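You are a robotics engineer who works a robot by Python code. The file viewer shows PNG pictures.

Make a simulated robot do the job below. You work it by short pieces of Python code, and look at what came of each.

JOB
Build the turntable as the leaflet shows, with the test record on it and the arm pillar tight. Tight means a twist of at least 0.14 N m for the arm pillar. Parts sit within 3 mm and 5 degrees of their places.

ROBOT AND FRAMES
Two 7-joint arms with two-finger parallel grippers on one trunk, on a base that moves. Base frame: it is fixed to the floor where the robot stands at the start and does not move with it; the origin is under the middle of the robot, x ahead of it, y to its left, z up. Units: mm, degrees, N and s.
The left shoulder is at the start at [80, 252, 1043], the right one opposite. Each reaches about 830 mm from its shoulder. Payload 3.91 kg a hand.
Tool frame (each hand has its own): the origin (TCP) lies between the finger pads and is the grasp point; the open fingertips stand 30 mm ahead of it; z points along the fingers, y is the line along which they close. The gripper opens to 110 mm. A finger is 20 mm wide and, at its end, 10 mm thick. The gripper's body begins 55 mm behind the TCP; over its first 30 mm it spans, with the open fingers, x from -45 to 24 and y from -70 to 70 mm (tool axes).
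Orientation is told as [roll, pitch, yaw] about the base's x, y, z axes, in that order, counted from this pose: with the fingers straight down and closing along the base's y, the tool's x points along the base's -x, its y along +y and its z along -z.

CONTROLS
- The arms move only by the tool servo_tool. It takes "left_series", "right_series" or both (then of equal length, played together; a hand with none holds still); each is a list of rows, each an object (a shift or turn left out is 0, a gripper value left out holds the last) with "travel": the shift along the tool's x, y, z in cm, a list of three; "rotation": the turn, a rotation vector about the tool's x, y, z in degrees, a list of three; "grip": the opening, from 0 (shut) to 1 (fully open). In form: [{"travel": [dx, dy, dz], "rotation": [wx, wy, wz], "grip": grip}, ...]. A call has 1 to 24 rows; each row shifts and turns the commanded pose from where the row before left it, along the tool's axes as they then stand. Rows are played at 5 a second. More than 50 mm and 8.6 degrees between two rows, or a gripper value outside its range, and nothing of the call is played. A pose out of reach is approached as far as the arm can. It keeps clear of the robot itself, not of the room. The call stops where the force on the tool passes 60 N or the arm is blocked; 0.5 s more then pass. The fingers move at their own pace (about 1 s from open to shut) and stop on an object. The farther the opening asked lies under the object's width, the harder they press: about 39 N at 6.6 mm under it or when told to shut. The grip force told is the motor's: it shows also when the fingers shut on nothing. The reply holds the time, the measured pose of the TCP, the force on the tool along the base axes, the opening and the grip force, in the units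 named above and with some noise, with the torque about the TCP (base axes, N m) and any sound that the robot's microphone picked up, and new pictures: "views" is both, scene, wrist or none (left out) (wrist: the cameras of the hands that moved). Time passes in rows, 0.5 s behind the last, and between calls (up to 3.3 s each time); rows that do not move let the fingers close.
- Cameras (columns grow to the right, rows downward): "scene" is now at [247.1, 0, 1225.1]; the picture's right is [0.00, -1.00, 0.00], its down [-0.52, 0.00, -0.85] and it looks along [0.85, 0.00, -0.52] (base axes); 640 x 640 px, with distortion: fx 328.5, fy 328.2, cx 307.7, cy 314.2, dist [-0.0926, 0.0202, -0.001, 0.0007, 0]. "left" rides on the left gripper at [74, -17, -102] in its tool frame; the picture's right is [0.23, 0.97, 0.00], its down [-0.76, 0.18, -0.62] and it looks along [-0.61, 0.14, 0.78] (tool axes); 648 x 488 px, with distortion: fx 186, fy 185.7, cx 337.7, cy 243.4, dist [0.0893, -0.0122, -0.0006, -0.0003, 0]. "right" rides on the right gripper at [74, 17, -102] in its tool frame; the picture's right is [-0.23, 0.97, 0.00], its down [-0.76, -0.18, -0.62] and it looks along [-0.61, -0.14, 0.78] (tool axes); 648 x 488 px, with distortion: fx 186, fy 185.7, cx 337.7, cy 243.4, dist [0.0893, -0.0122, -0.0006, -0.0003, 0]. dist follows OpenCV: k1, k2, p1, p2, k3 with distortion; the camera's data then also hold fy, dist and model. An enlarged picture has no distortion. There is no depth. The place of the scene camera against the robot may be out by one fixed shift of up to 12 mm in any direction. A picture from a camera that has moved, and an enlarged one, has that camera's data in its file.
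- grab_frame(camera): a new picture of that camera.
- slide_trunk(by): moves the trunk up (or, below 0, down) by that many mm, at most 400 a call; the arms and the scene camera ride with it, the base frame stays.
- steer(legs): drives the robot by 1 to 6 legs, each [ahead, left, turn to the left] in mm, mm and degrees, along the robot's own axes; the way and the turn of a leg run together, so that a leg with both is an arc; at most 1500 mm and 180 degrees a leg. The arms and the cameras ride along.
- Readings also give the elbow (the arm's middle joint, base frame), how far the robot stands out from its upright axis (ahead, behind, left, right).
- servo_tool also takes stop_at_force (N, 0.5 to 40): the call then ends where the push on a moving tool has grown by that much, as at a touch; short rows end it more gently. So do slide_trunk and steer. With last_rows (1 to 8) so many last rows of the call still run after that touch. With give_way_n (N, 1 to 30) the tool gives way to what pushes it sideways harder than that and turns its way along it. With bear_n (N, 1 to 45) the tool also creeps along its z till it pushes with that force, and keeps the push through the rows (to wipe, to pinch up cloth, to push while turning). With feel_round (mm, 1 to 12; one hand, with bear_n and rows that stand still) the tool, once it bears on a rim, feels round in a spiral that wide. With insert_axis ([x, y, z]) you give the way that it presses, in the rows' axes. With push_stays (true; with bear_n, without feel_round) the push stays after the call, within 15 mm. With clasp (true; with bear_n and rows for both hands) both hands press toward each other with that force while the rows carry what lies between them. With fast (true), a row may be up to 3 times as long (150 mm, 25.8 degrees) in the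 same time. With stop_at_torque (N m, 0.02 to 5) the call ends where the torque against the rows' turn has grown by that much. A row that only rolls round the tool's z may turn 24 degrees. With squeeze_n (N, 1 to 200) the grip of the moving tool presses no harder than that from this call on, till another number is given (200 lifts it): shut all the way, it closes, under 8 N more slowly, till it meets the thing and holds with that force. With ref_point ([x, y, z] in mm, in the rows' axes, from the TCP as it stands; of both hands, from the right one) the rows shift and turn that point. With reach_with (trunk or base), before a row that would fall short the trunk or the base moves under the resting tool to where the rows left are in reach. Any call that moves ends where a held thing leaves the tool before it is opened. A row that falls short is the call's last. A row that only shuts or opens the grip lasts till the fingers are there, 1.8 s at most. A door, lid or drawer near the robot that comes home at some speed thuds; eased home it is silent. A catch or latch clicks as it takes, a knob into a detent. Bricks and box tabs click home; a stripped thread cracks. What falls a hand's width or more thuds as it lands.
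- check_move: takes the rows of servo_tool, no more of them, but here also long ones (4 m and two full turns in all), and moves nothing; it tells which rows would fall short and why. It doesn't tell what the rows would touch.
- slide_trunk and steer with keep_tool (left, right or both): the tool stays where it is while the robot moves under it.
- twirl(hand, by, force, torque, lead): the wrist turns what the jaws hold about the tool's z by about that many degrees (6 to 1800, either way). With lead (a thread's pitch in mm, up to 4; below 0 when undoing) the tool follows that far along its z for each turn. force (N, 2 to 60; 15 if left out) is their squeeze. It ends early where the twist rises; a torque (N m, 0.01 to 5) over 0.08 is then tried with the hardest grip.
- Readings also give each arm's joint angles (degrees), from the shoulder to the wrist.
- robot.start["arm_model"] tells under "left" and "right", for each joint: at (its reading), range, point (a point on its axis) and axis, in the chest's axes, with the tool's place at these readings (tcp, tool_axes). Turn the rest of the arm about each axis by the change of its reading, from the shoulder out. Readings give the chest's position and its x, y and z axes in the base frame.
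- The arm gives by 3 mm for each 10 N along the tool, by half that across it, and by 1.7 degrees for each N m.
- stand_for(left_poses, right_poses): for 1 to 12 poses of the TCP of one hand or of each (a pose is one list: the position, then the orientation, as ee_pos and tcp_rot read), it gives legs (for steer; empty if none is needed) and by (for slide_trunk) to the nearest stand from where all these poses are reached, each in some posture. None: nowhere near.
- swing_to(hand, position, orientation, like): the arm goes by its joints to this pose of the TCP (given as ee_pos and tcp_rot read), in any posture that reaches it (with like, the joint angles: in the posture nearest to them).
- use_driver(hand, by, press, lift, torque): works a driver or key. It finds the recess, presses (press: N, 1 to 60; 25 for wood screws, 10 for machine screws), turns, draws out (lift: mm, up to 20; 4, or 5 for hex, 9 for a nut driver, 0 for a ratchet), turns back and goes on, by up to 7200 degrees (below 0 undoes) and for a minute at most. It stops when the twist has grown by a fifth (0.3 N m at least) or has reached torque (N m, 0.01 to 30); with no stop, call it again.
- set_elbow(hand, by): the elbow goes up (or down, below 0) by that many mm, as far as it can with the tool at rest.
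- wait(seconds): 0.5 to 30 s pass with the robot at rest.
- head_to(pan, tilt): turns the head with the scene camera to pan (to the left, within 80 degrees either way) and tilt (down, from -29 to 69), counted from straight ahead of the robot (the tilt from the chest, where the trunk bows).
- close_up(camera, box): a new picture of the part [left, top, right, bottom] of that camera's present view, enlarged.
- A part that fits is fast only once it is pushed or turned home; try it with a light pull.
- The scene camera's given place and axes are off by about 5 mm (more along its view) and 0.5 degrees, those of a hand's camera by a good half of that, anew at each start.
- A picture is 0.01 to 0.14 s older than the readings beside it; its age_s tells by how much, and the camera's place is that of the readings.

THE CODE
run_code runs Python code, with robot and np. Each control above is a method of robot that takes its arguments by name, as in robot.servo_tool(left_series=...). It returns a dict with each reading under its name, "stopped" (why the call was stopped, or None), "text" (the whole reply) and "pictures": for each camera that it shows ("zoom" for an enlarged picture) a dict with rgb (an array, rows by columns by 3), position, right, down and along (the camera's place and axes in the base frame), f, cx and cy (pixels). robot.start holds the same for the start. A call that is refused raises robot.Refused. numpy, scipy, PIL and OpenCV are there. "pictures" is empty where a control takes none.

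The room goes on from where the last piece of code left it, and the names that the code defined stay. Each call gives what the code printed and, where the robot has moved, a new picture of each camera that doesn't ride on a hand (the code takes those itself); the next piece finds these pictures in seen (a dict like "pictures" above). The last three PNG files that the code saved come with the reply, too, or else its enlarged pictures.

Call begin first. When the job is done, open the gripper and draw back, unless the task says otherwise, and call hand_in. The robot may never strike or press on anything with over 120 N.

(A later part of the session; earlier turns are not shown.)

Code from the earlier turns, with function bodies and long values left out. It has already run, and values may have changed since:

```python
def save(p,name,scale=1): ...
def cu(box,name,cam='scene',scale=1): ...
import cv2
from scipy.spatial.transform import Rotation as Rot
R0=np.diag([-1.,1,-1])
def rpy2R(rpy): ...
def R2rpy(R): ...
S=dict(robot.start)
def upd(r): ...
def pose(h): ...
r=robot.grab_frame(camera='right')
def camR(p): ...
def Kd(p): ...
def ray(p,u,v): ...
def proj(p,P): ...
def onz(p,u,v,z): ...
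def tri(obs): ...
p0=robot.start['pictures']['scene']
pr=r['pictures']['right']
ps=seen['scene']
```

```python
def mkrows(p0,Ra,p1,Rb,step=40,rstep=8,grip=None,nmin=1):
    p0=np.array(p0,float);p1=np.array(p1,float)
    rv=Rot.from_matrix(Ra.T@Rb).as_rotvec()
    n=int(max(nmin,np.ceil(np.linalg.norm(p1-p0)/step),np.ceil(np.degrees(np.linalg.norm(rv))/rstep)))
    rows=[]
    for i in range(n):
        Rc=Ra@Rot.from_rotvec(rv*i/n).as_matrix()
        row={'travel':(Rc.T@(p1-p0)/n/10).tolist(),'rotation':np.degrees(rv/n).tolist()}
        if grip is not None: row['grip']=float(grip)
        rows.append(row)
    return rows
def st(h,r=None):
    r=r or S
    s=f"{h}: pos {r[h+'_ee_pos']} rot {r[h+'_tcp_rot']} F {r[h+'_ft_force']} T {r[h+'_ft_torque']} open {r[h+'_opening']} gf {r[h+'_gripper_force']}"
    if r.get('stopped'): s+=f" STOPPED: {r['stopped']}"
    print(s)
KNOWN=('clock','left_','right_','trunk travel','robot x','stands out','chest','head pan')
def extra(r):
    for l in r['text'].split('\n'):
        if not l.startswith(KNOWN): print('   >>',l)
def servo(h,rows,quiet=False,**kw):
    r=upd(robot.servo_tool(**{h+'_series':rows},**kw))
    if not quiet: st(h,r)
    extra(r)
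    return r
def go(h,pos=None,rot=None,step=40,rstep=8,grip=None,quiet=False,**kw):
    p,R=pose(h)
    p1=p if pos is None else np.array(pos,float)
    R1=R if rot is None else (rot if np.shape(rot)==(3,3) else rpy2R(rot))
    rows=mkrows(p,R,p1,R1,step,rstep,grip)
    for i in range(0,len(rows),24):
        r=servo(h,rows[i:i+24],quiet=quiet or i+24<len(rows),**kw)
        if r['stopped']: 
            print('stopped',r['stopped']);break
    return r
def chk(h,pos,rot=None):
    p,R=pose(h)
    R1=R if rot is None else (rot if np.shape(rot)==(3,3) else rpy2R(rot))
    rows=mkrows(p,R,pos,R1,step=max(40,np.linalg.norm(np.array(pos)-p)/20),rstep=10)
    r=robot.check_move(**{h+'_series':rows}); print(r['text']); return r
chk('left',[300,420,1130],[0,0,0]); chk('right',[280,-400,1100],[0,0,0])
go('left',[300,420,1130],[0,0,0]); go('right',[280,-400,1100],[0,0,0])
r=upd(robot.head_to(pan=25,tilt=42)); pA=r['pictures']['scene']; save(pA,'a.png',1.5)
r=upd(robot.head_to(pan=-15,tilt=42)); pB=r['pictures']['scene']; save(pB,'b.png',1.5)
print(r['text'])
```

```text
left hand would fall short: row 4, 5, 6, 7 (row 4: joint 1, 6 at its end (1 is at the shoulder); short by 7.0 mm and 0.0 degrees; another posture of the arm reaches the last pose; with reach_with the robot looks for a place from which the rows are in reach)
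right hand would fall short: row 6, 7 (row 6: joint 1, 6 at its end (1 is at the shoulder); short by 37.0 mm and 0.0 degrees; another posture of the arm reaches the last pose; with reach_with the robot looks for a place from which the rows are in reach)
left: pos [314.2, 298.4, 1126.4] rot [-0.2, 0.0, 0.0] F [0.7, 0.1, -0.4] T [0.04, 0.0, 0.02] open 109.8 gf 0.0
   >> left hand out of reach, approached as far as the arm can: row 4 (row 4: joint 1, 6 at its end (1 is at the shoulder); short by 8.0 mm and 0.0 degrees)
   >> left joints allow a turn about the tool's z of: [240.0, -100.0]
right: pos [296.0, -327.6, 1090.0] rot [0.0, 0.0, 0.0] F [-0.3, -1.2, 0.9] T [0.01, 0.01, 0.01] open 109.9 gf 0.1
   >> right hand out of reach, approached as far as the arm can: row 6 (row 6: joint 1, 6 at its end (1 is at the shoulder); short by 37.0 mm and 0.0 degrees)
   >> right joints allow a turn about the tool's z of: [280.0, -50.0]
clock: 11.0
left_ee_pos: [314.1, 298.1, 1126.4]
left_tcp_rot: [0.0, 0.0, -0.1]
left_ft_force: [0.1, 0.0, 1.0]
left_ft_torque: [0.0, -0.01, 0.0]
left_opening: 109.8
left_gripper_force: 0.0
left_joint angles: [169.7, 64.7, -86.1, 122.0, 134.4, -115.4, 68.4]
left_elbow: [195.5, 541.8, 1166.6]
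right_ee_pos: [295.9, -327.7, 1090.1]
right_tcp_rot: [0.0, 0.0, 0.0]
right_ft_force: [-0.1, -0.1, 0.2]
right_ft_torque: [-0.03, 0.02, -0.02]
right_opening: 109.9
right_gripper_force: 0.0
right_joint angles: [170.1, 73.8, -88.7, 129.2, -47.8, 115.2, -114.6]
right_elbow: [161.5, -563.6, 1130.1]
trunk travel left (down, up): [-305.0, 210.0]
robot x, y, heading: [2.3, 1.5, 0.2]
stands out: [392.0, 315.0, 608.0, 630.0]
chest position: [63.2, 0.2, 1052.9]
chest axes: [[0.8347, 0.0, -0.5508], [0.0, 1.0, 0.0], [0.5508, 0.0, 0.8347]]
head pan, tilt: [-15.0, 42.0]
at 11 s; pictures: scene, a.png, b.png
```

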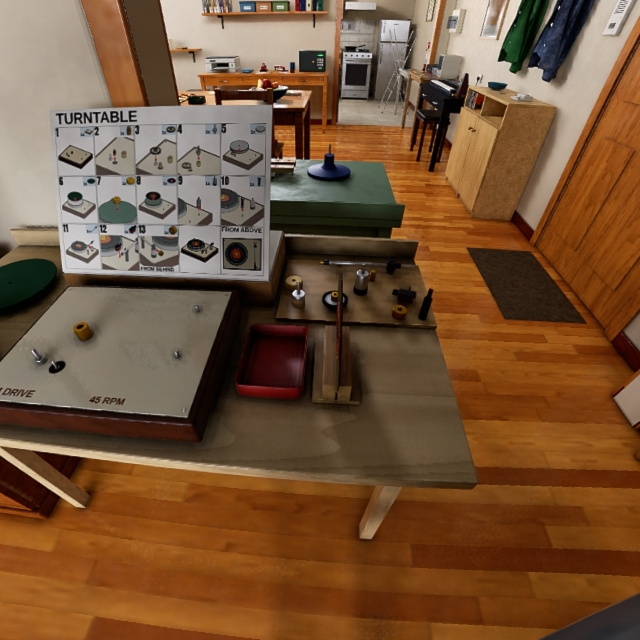

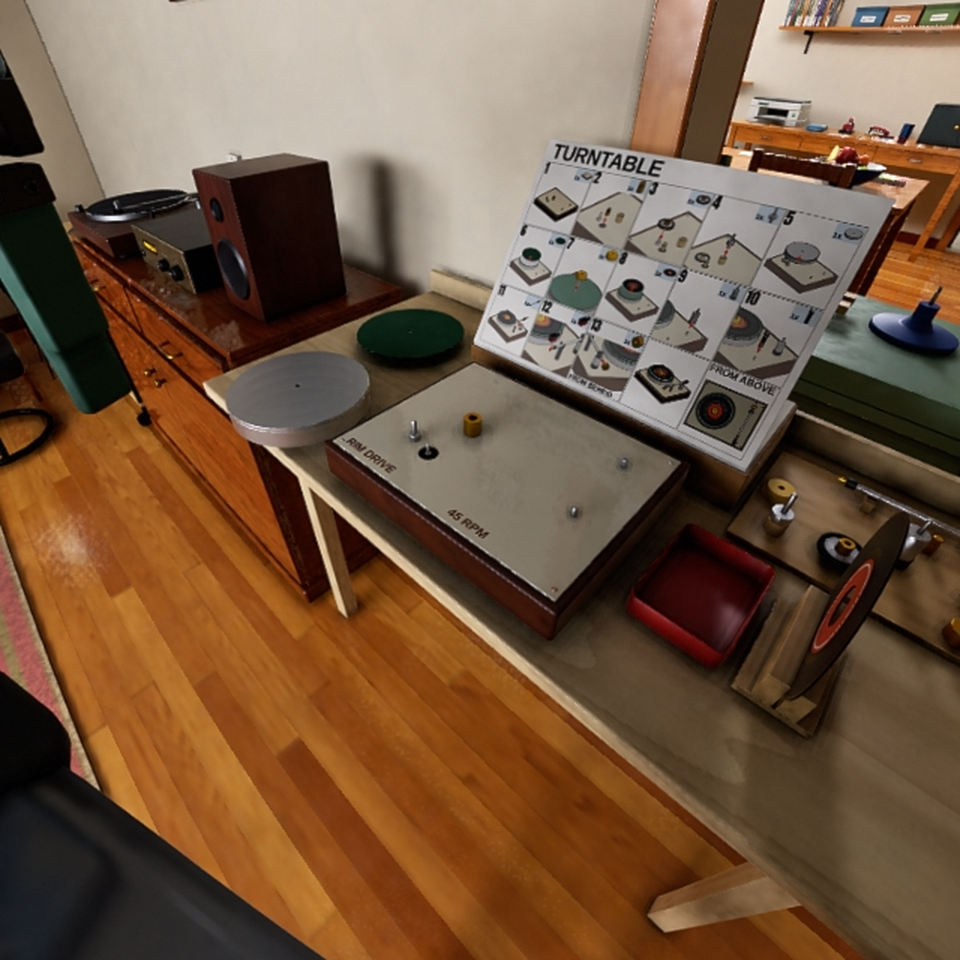

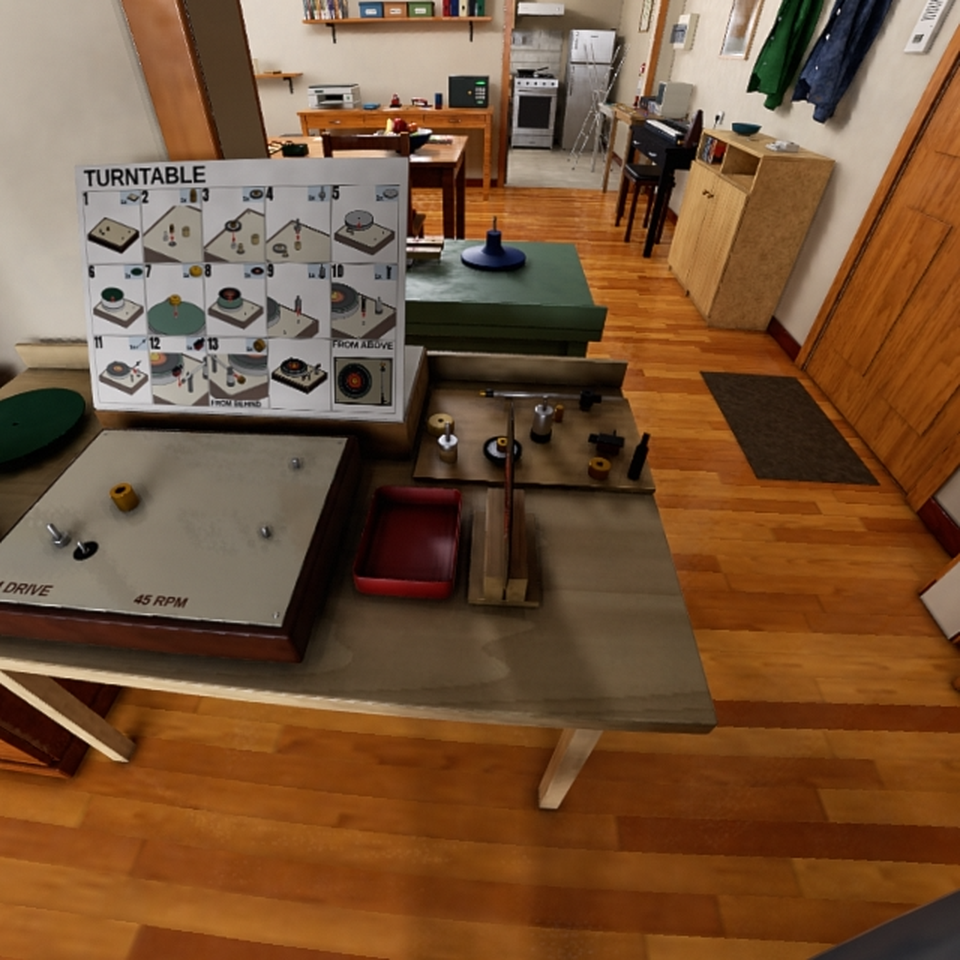

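```python
zB1=cu([275,240,365,330],'a.png',scale=1.5)
zB2=cu([350,245,440,335],'b.png',scale=1.5)
r=upd(robot.head_to(pan=35,tilt=30))
pC=r['pictures']['scene']
print(proj(pC,[[680,560,830],[900,500,800]]))
zC=cu([200,270,420,440],'c.png',scale=1.5)
for n,(u,v) in dict(tabNR=(476,483),tabFR=(418,262),tabN2=(100,452)).items(): print(n,onz(pB,u,v,777))
for n,(u,v) in dict(pNR=(186,418),pFR=(232,292),pFL=(69,287),pillar=(196,311),rest=(177,357),bear=(84,336),motor=(57,367),idler=(39,359)).items(): print(n,onz(pB,u,v,830))
```

```text
[[243.23 320.91]
 [316.51 302.99]]
tabNR [ 328.22 -272.08  777.  ]
tabFR [ 809.05 -452.93  777.  ]
tabN2 [495.58 202.49 777.  ]
pNR [486.93  70.18 830.  ]
pFR [735.67 -12.95 830.  ]
pFL [840.25 304.86 830.  ]
pillar [698.14  53.53 830.  ]
rest [596.99  83.6  830.  ]
bear [683.06 239.59 830.  ]
motor [621.84 266.73 830.  ]
idler [646.66 301.36 830.  ]
at 13 s; pictures: scene, a.png, b.png, c.png
```

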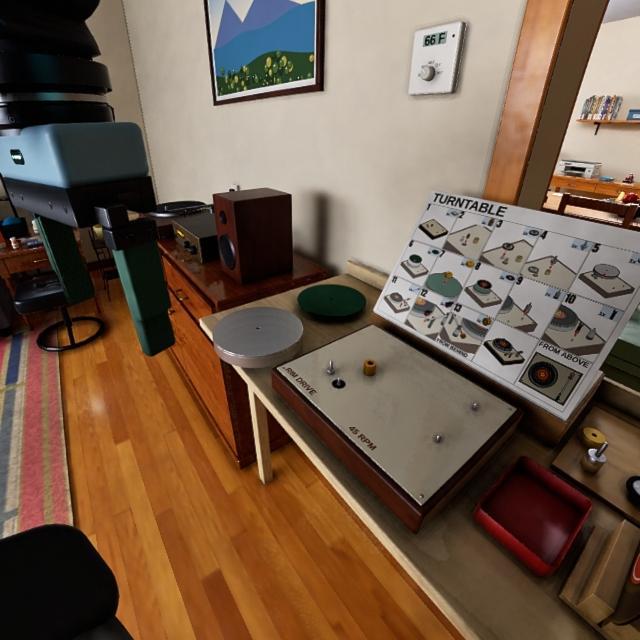

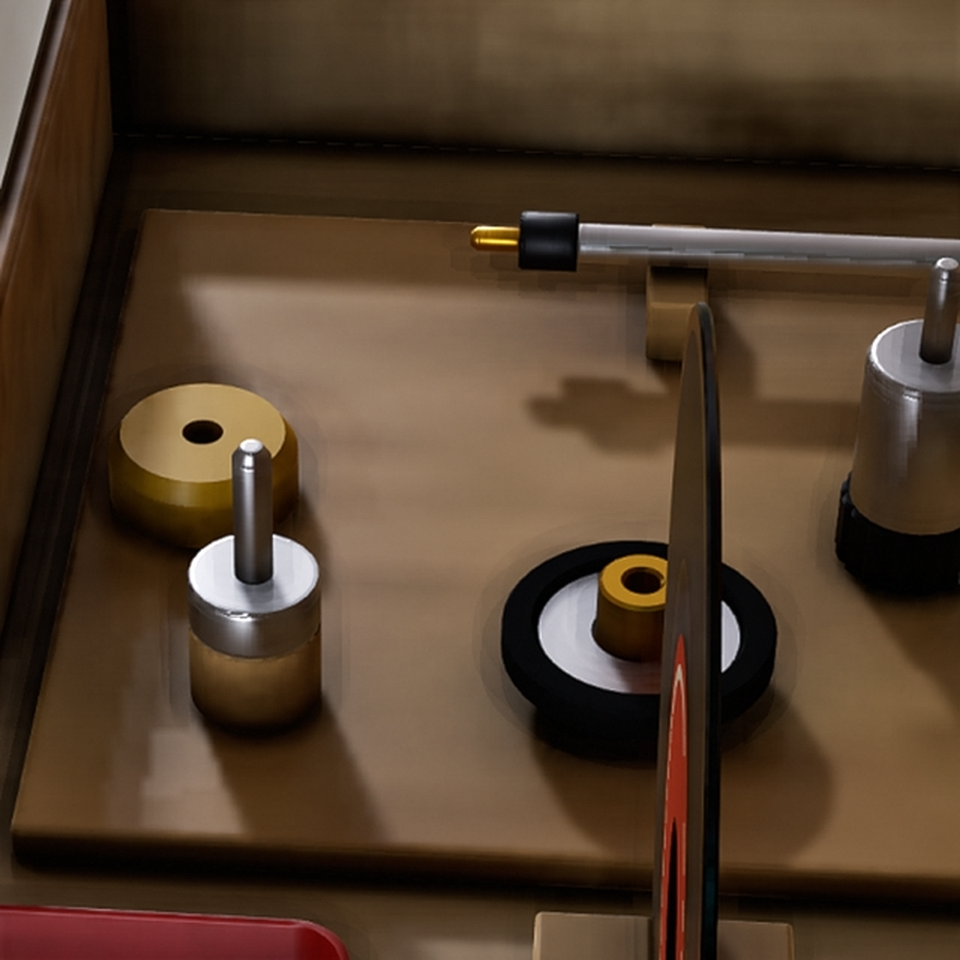

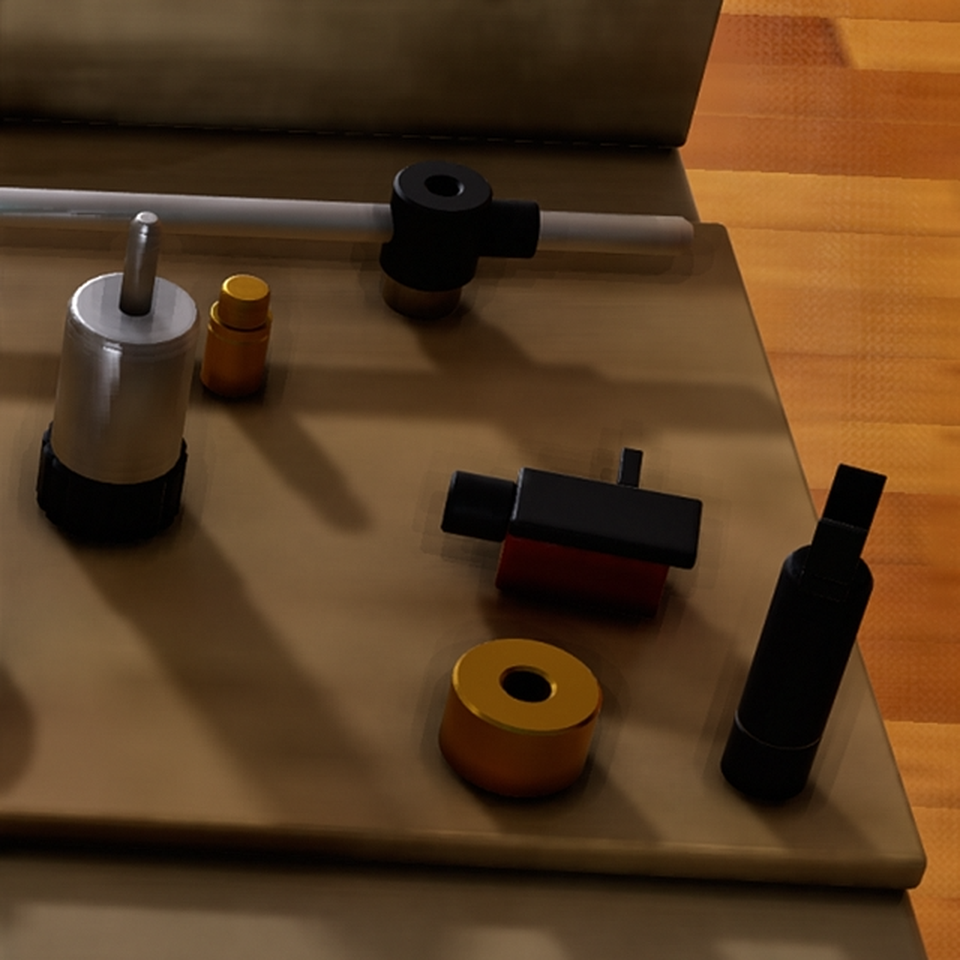

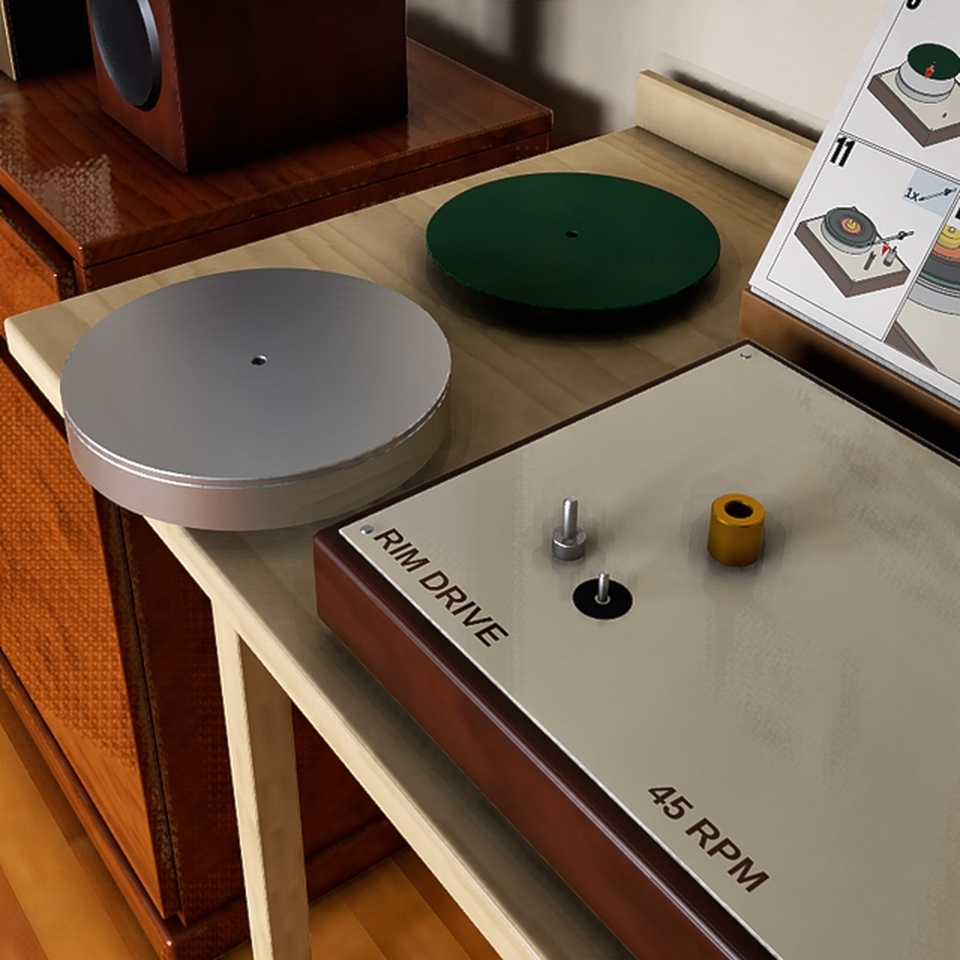

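```python
TH=-18.5
RT=Rot.from_euler('z',TH,degrees=True).as_matrix()
def W(a,b=None,z=None):
    v=np.array(a,float) if b is None else np.array([a,b,z],float)
    return v@RT.T
def Tb(P): return np.array(P,float)@RT
print('right leg foot',Tb(onz(pB,366,537,0)),'left leg foot',Tb(onz(pB,82,505,0)),Tb(onz(pC,266,481,0)))
print('wheel',onz(pr,495/1.5,62/1.5,80))
print('table NL',Tb(onz(pC,200,320,777)),'FL',Tb(onz(pC,347,274,777)))
print('platter',Tb(onz(pC,259,326,830)),'mat',Tb(onz(pC,331,300,810)))
print('dresser corner',Tb(onz(pC,240,468,0)))
pl=robot.grab_frame(camera='left')['pictures']['left']; save(pl,'a.png',1.5)
pr=robot.grab_frame(camera='right')['pictures']['right']; save(pr,'b.png',1.5)
r=upd(robot.head_to(pan=0,tilt=69)); pD=r['pictures']['scene']
```

```text
right leg foot [ 512.15 -118.47    0.  ] left leg foot [527.84 857.75   0.  ] [527.02 856.71  -0.  ]
wheel [ 133.6  -124.78   80.  ]
table NL [410.77 903.04 777.  ] FL [939.39 900.91 777.  ]
platter [486.03 705.05 830.  ] mat [725.94 735.15 810.  ]
dresser corner [468.95 971.73   0.  ]
at 14 s; pictures: scene, a.png, b.png
```

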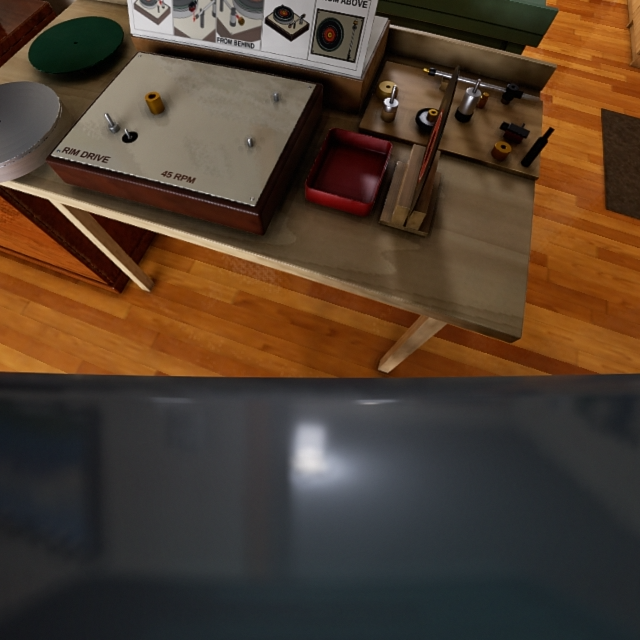

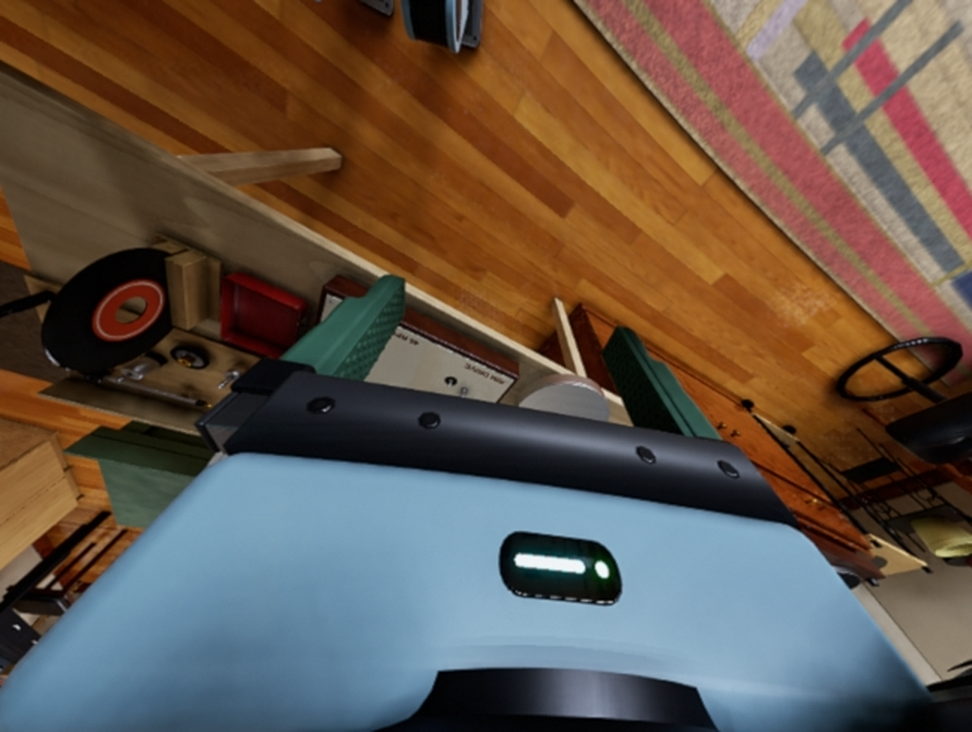

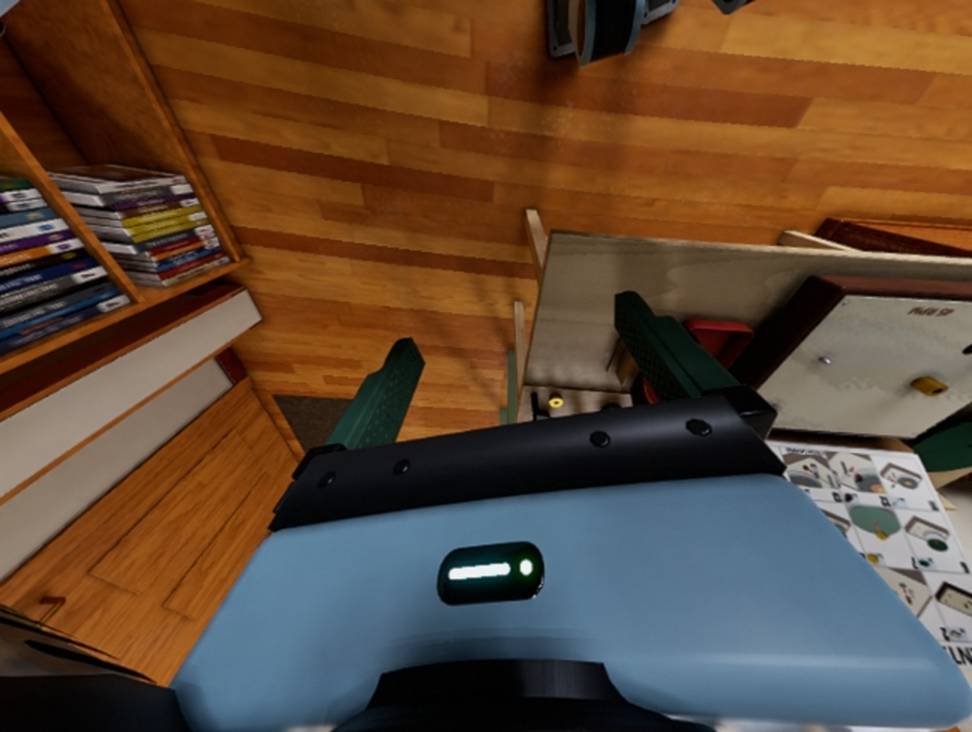

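```python
AM=robot.start['arm_model']
def chest(Sx=None):
    Sx=Sx or S
    return np.array(Sx['chest position'],float),np.array(Sx['chest axes'],float).T
def fk(h,q,ch=None,full=False):
    m=AM[h]; Rm=np.eye(3); t=np.zeros(3); pts=[];axs=[]
    for i in range(7):
        a=np.array(m['axis'][i]);a/=np.linalg.norm(a);p=np.array(m['point'][i])
        pts.append(Rm@p+t);axs.append(Rm@a)
        Ri=Rot.from_rotvec(a*np.radians(q[i]-m['at'][i])).as_matrix()
        t=Rm@(p-Ri@p)+t; Rm=Rm@Ri
    P=Rm@np.array(m['tcp'])+t; R=Rm@np.array(m['tool_axes']).T
    c,C=ch or chest()
    if full: return c+C@P,C@R,np.array(pts)@C.T+c,np.array(axs)@C.T
    return c+C@P,C@R
for h in('left','right'):
    P,R,pts,_=fk(h,S[h+'_joint angles'],full=True);print(P,R2rpy(R),S[h+'_ee_pos'],pts[3],S[h+'_elbow'])
chk('right',[400,-260,1080],[0,0,0])
go('right',[400,-260,1080],[0,0,0])
chk('right',[400,-260,1080],[0,0,-150])
```

```text
[ 313.65  298.25 1126.42] [-0.   -0.01 -0.12] [314.1, 298.1, 1126.4] [ 195.38  540.34 1165.67] [195.5, 541.8, 1166.6]
[ 295.26 -327.45 1089.73] [-0.07 -0.02 -0.01] [295.9, -327.7, 1090.1] [ 162.86 -563.01 1130.93] [161.5, -563.6, 1130.1]
every row is in reach
right: pos [399.3, -257.9, 1080.2] rot [-0.1, 0.1, 0.0] F [-0.3, 0.2, 0.5] T [-0.02, 0.01, -0.02] open 109.9 gf 0.1
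   >> right joints allow a turn about the tool's z of: [290.0, -60.0]
every row is in reach
at 15 s; pictures: scene
```

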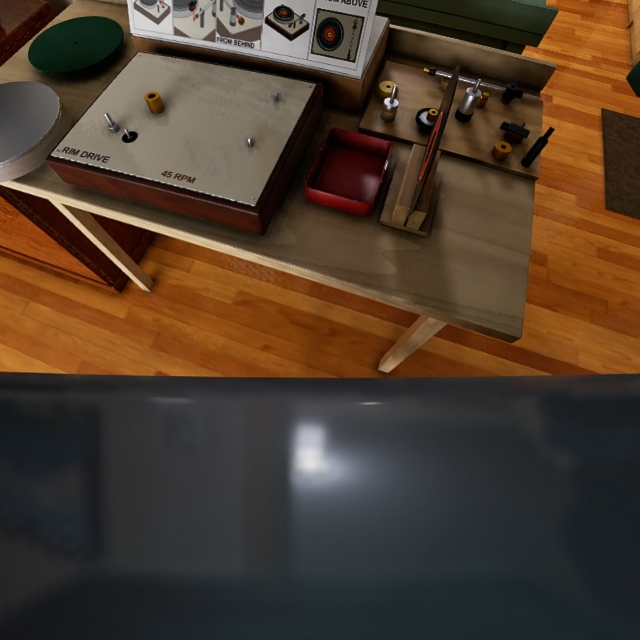

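```python
def grab(c): return robot.grab_frame(camera=c)['pictures'][c]
go('right',[400,-260,1080],[0,0,-100])
go('right',[400,-260,1080],[0,0,160])
p1=grab('right');save(p1,'a.png',1.5)
go('right',[400,-260,1080],[0,0,-100])
p2=grab('right');save(p2,'b.png',1.5)
go('right',[400,-260,1080],[0,0,0])
```

```text
right: pos [400.1, -261.4, 1080.7] rot [0.2, 0.3, -100.3] F [0.4, -0.4, 0.3] T [0.01, 0.0, 0.03] open 109.9 gf 0.1
   >> right joints allow a turn about the tool's z of: [190.0, -160.0]
right: pos [399.0, -259.1, 1079.9] rot [0.3, 0.1, 160.1] F [0.1, 0.2, -0.2] T [-0.01, 0.01, -0.02] open 109.9 gf 0.0
   >> right joints allow a turn about the tool's z of: [90.0, -260.0]
right: pos [400.3, -260.1, 1079.3] rot [-0.2, 0.0, -100.1] F [0.4, 0.9, 0.7] T [0.01, 0.01, 0.0] open 109.9 gf 0.0
   >> right joints allow a turn about the tool's z of: [190.0, -160.0]
right: pos [401.7, -260.3, 1081.3] rot [0.1, -0.1, 0.3] F [0.1, -0.1, -0.2] T [-0.02, -0.01, 0.01] open 109.9 gf 0.0
   >> right joints allow a turn about the tool's z of: [290.0, -60.0]
at 27 s; pictures: scene, a.png, b.png
```

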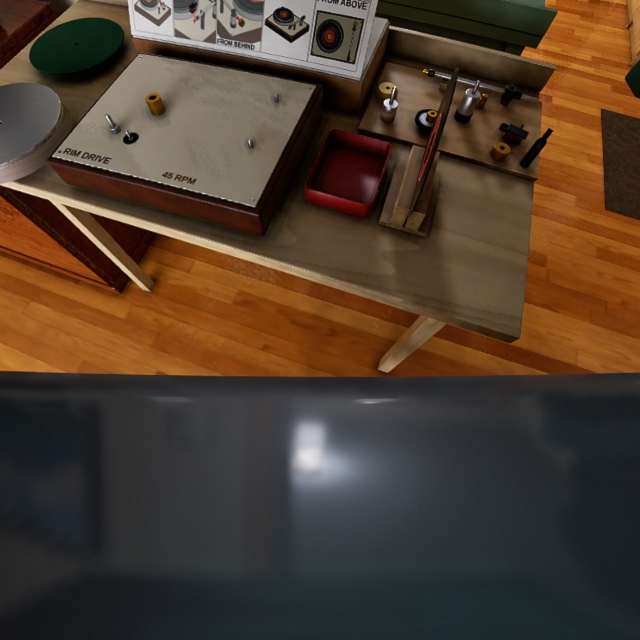

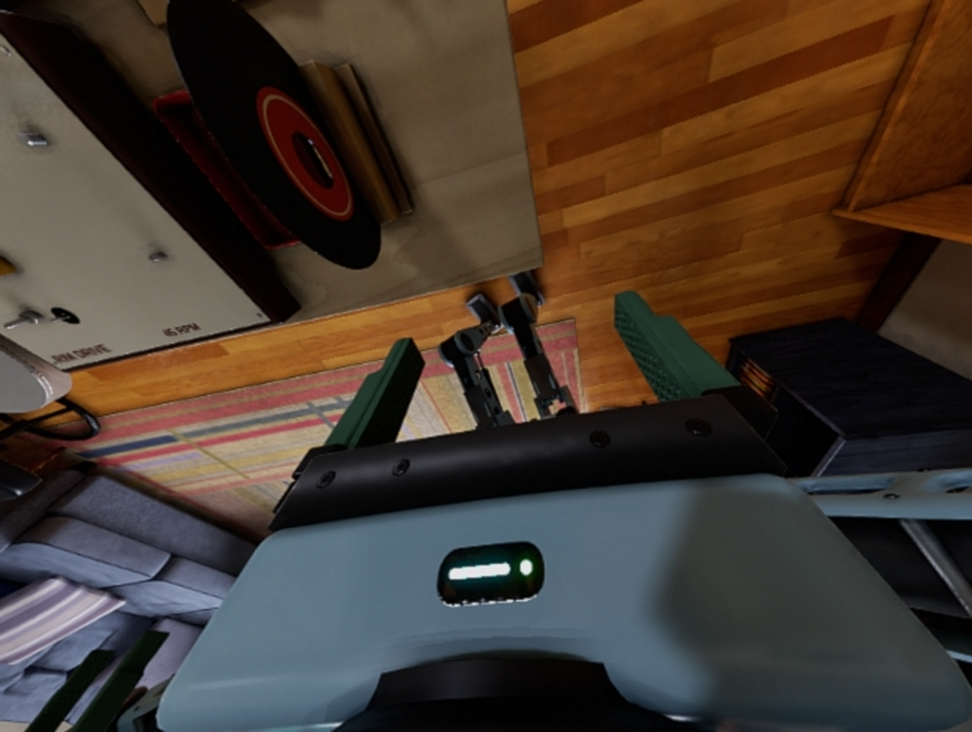

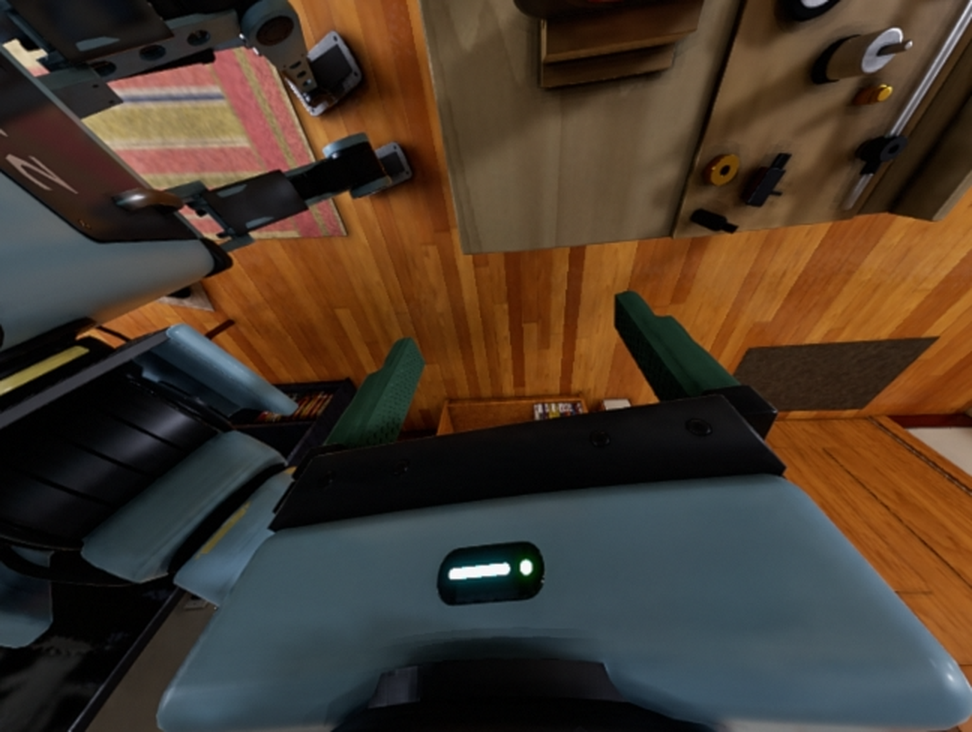

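```python
def drive_to(a,b,head=TH,**kw):
    x,y,hd=S['robot x, y, heading']
    P=W(a,b,0); legs=[]
    if abs(head-hd)>0.7: legs.append([0,0,head-hd]); hh=head
    else: hh=hd
    d=Rot.from_euler('z',-hh,degrees=True).as_matrix()@(P-np.array([x,y,0]))
    legs.append([d[0],d[1],0])
    r=upd(robot.steer(legs=legs,**kw)); extra(r)
    x,y,hd=S['robot x, y, heading'];print('robot at',Tb([x,y,0]),hd,r['stopped'],'stands out',S['stands out'])
    return r
r=drive_to(130,220)
r=upd(robot.head_to(pan=0,tilt=50))
print(r['text'])
```

```text
robot at [128.49 218.25   0.  ] -18.3 None stands out [448.0, 315.0, 608.0, 580.0]
clock: 32.2
left_ee_pos: [584.5, 350.6, 1126.3]
left_tcp_rot: [0.0, 0.0, -18.5]
left_ft_force: [0.2, 0.3, 0.1]
left_ft_torque: [0.0, 0.0, -0.04]
left_opening: 109.8
left_gripper_force: 0.0
left_joint angles: [169.4, 64.9, -86.3, 122.3, 134.1, -115.1, 68.3]
left_elbow: [547.2, 618.8, 1166.2]
right_ee_pos: [490.4, -205.9, 1079.8]
right_tcp_rot: [0.1, -0.1, -18.3]
right_ft_force: [0.4, -0.1, -0.1]
right_ft_torque: [0.0, 0.04, 0.03]
right_opening: 109.9
right_gripper_force: 0.2
right_joint angles: [147.4, 55.1, -76.3, 115.5, -61.3, 112.7, -112.0]
right_elbow: [289.6, -403.2, 1139.7]
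trunk travel left (down, up): [-306.0, 208.0]
robot x, y, heading: [191.4, 166.4, -18.3]
stands out: [449.0, 315.0, 608.0, 579.0]
chest position: [252.1, 147.0, 1055.3]
chest axes: [[0.7931, -0.2643, -0.5487], [0.3161, 0.9487, 0.0], [0.5206, -0.1735, 0.836]]
head pan, tilt: [0.0, 50.1]
at 32 s; pictures: scene
```

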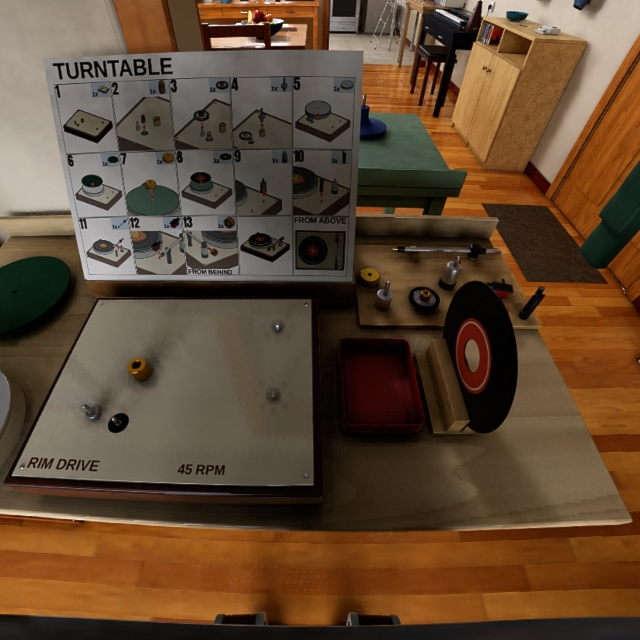

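```python
pE=seen['scene']
def tp(h):
    p,R=pose(h); return Tb(p),RT.T@R
def stt(h):
    p,R=tp(h)
    print(f"{h}: T {p} rpy {R2rpy(R)} F {Tb(S[h+'_ft_force'])} Tq {Tb(S[h+'_ft_torque'])} open {S[h+'_opening']} gf {S[h+'_gripper_force']}", 'STOP:'+str(S['stopped']) if S.get('stopped') else '')
def extra(r):
    for l in r['text'].split('\n'):
        if not l.startswith(KNOWN) and 'joints allow' not in l: print('   >>',l)
def servo(h,rows,quiet=False,**kw):
    r=upd(robot.servo_tool(**{h+'_series':rows},**kw))
    if not quiet: stt(h)
    extra(r)
    return r
stt('right')
for i in range(3): servo('right',[{}])
for i in range(3): servo('right',[{'travel':[0,0.1,0]}])
for i in range(2): servo('right',[{'travel':[0,0.03,0]}])
for i in range(2): servo('right',[{'travel':[0,2,0]}]); servo('right',[{}]);servo('right',[{'travel':[0,-2,0]}]); servo('right',[{}])
z=cu([126,213,186,273],'a.png',scale=1.5)
z=cu([180,213,240,273],'b.png',scale=1.5)
z=cu([288,213,348,273],'c.png',scale=1.5)
```

```text
right: T [ 530.39  -39.65 1079.8 ] rpy [ 0.1 -0.1  0.2] F [ 0.41  0.03 -0.1 ] Tq [-0.01  0.04  0.03] open 109.9 gf 0.2 
right: T [ 530.39  -39.65 1079.8 ] rpy [ 0.1 -0.2  0.2] F [-0.44  1.01 -0.4 ] Tq [ 0.02 -0.   -0.02] open 109.9 gf 0.0 
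right: T [ 530.39  -39.65 1079.8 ] rpy [ 0.1 -0.2  0.2] F [-0.35  1.04  0.7 ] Tq [-0.    0.01 -0.02] open 109.9 gf 0.0 
right: T [ 530.39  -39.65 1079.8 ] rpy [ 0.1 -0.2  0.2] F [-0.29  0.54  0.4 ] Tq [-0.02  0.06 -0.01] open 109.9 gf 0.1 
right: T [ 531.24  -38.42 1081.3 ] rpy [ 0.1 -0.2  0.2] F [0.66 0.54 0.7 ] Tq [-0.04 -0.01  0.01] open 109.9 gf 0.1 
right: T [ 531.15  -38.45 1081.3 ] rpy [ 0.1 -0.2  0.2] F [0.79 0.16 0.6 ] Tq [ 0.01  0.   -0.01] open 109.9 gf 0.0 
right: T [ 531.34  -38.39 1081.5 ] rpy [ 0.1 -0.2  0.2] F [0.47 0.47 0.5 ] Tq [-0.03 -0.03  0.  ] open 109.9 gf 0.0 
right: T [ 530.04  -37.35 1081.4 ] rpy [ 0.1 -0.1  0.2] F [ 0.   -0.32 -0.8 ] Tq [ 0.02 -0.    0.02] open 109.9 gf 0.0 
right: T [ 529.95  -37.38 1081.4 ] rpy [ 0.1 -0.1  0.2] F [0.57 0.51 0.4 ] Tq [-0.01 -0.06 -0.01] open 109.9 gf 0.1 
right: T [ 530.02  -17.11 1082.  ] rpy [ 0.1 -0.2  0.2] F [ 0.03  0.22 -0.5 ] Tq [0.02 0.08 0.02] open 109.9 gf 0.1 
right: T [ 530.21  -16.73 1082.  ] rpy [ 0.1 -0.1  0.2] F [-0.25 -0.82 -0.3 ] Tq [-0.01  0.01  0.03] open 109.9 gf 0.0 
right: T [ 530.2   -35.61 1081.6 ] rpy [ 0.2 -0.2  0.2] F [-0.7  -0.13  0.2 ] Tq [-0.01 -0.    0.02] open 109.9 gf 0.1 
right: T [ 530.13  -35.42 1081.5 ] rpy [ 0.1 -0.1  0.2] F [-0.85 -0.6  -0.1 ] Tq [-0.   -0.02 -0.01] open 109.9 gf 0.0 
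right: T [ 528.97  -16.19 1081.6 ] rpy [ 0.  -0.1  0.2] F [ 0.44  0.57 -0.7 ] Tq [-0.01 -0.   -0.01] open 109.9 gf 0.0 
right: T [ 529.07  -16.48 1081.7 ] rpy [ 0.1 -0.2  0.2] F [ 0.25 -0.13 -0.1 ] Tq [-0.    0.04  0.02] open 109.9 gf 0.0 
right: T [ 529.09  -36.08 1081.7 ] rpy [ 0.2 -0.2  0.2] F [-0.54  0.03 -0.1 ] Tq [-0.03  0.01  0.03] open 109.9 gf 0.0 
right: T [ 529.03  -35.89 1081.7 ] rpy [ 0.1 -0.1  0.2] F [-0.57  0.13  0.1 ] Tq [-0.02 -0.02  0.  ] open 109.9 gf 0.0
at 39 s; pictures: scene, a.png, b.png, c.png
```

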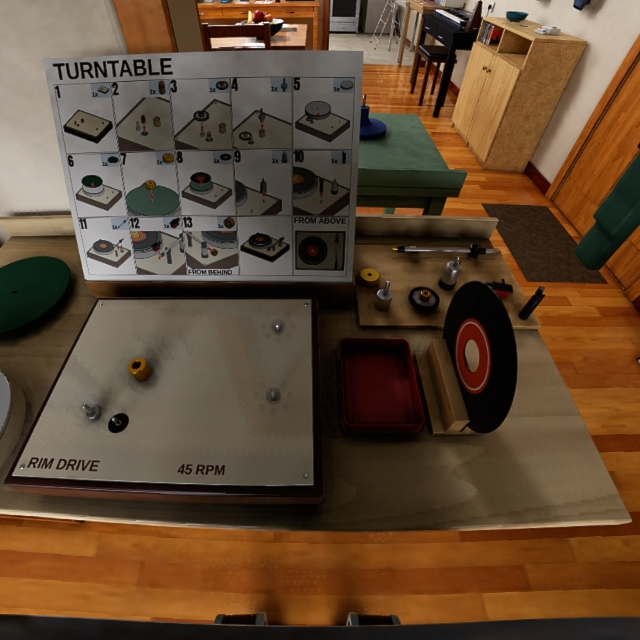

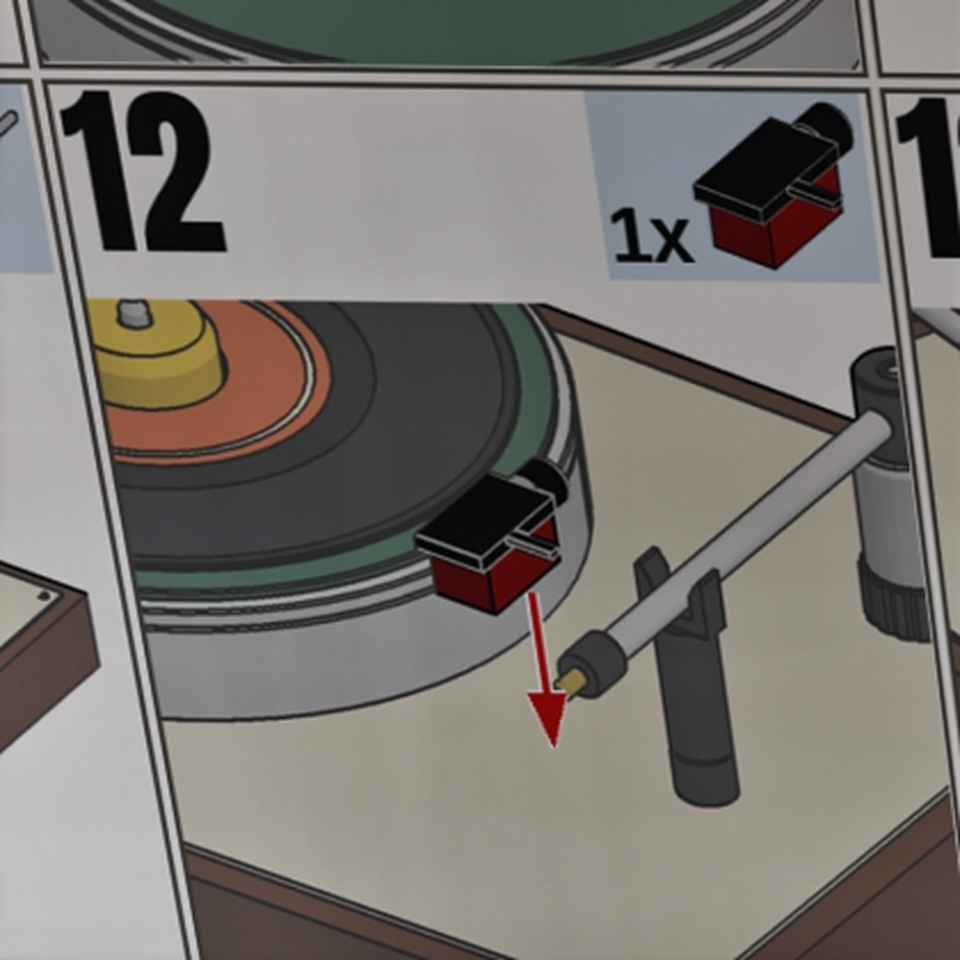

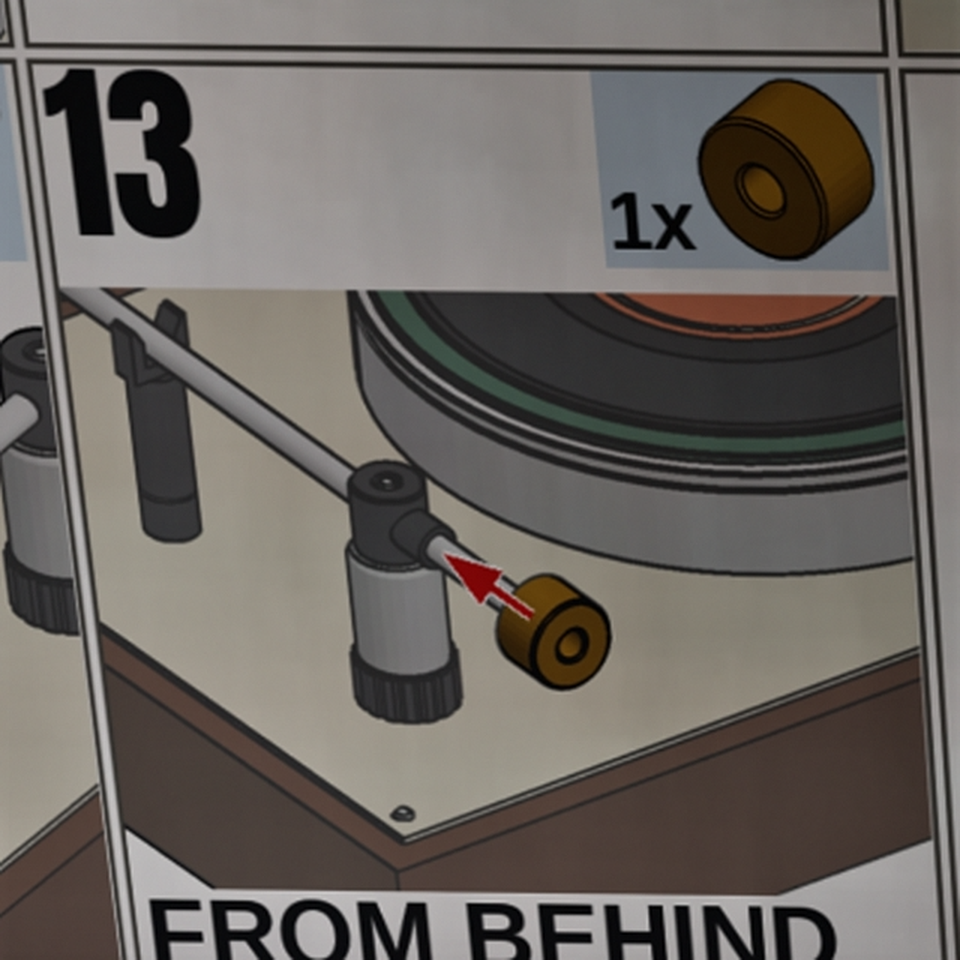

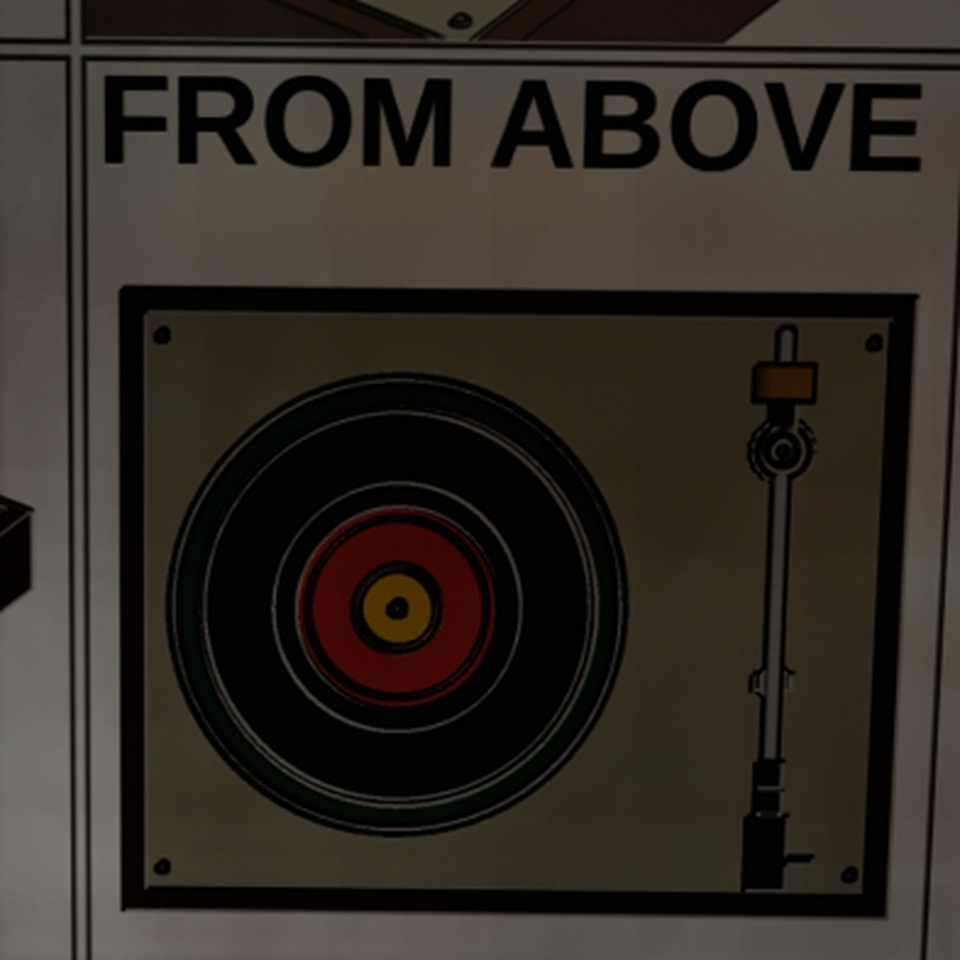

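```python
CMD={}
def sync(h): CMD[h]=tp(h)
sync('left');sync('right')
def asR(rot): return np.array(rot) if np.shape(rot)==(3,3) else rpy2R(rot)
def plan(h,wps,step=40,rstep=8):
    p,R=CMD[h]; rows=[]
    for pos,rot in wps:
        p1=p if pos is None else np.array(pos,float); R1=R if rot is None else asR(rot)
        rows+=mkrows(p,R,p1,R1,step,rstep); p,R=p1,R1
    return rows,(p,R)
def chk(h,wps,pr=True):
    rows,_=plan(h,wps,step=50,rstep=12)
    k=1
    while len(rows)>24:
        k*=1.3; rows,_=plan(h,wps,step=50*k,rstep=12*k)
    r=robot.check_move(**{h+'_series':rows}); ok='every row is in reach' in r['text']
    if pr or not ok: print(r['text'])
    return ok
def path(h,wps,step=40,rstep=8,grip=None,quiet=False,check=True,**kw):
    if check and not chk(h,wps,pr=False): raise RuntimeError('not in reach')
    rows,end=plan(h,wps,step,rstep)
    if grip is not None:
        for rw in rows: rw['grip']=float(grip)
    for i in range(0,len(rows),24):
        r=servo(h,rows[i:i+24],quiet=True,**kw)
        if r['stopped'] or 'out of reach' in r['text']:
            sync(h); stt(h); return r
    CMD[h]=end
    if 'bear_n' in kw or 'give_way_n' in kw: sync(h)
    if not quiet: stt(h)
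    return r
def go(h,pos=None,rot=None,**kw): return path(h,[(pos,rot)],**kw)
def rel(h,d,**kw): return go(h,CMD[h][0]+np.array(d,float),**kw)
def grip(h,mm,**kw):
    r=servo(h,[{'grip':float(np.clip(mm/110,0,1))}],**kw); return r
def toT(p):
    q=dict(p)
    for k in('position','right','down','along'): q[k]=Tb(p[k])
    return q
def grab(c): return toT(robot.grab_frame(camera=c)['pictures'][c])
def zoom(c,box): return toT(robot.close_up(camera=c,box=[int(round(b)) for b in box])['pictures']['zoom'])
for w in ([560,380,930],[560,450,930],[640,270,930],[780,-20,900],[700,-120,900]):
    print(w,end=' ');chk('right',[([520,w[1]/2,1050],None),(w,[0,0,0])])
go('left',[440,560,1100],[0,0,0])
```

```text
[560, 380, 930] right hand would fall short: row 10 (row 10: the arm would meet the robot's body; short by 21.0 mm and 0.0 degrees; the last pose is in reach with the trunk moved by 50.0 mm; with reach_with the robot looks for a place from which the rows are in reach)
[560, 450, 930] right hand would fall short: row 10, 11, 12 (row 10: the arm would meet the robot's body; short by 20.0 mm and 0.0 degrees; no clear posture reaches the last pose from here; it does with the base 0.0 mm ahead and 100.0 to the left; it does with the tool turned by [28.0, -10.0, 0.0] degrees about the base axes; with reach_with the robot looks for a place from which the rows are in reach)
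[640, 270, 930] every row is in reach
[780, -20, 900] every row is in reach
[700, -120, 900] every row is in reach
left hand would fall short: row 1 (row 1: joint 1, 6 at its end (1 is at the shoulder); short by 38.0 mm and 0.0 degrees; another posture of the arm reaches the last pose; with reach_with the robot looks for a place from which the rows are in reach)
Traceback (most recent call last):
  File "code14", line 45, in <module>
    go('left',[440,560,1100],[0,0,0])
    ~~^^^^^^^^^^^^^^^^^^^^^^^^^^^^^^^
  File "code14", line 33, in go
    def go(h,pos=None,rot=None,**kw): return path(h,[(pos,rot)],**kw)
                                             ~~~~^^^^^^^^^^^^^^^^^^^^
  File "code14", line 21, in path
    if check and not chk(h,wps,pr=False): raise RuntimeError('not in reach')
                                          ^^^^^^^^^^^^^^^^^^^^^^^^^^^^^^^^^^
RuntimeError: not in reach
at 39 s; pictures: scene
```

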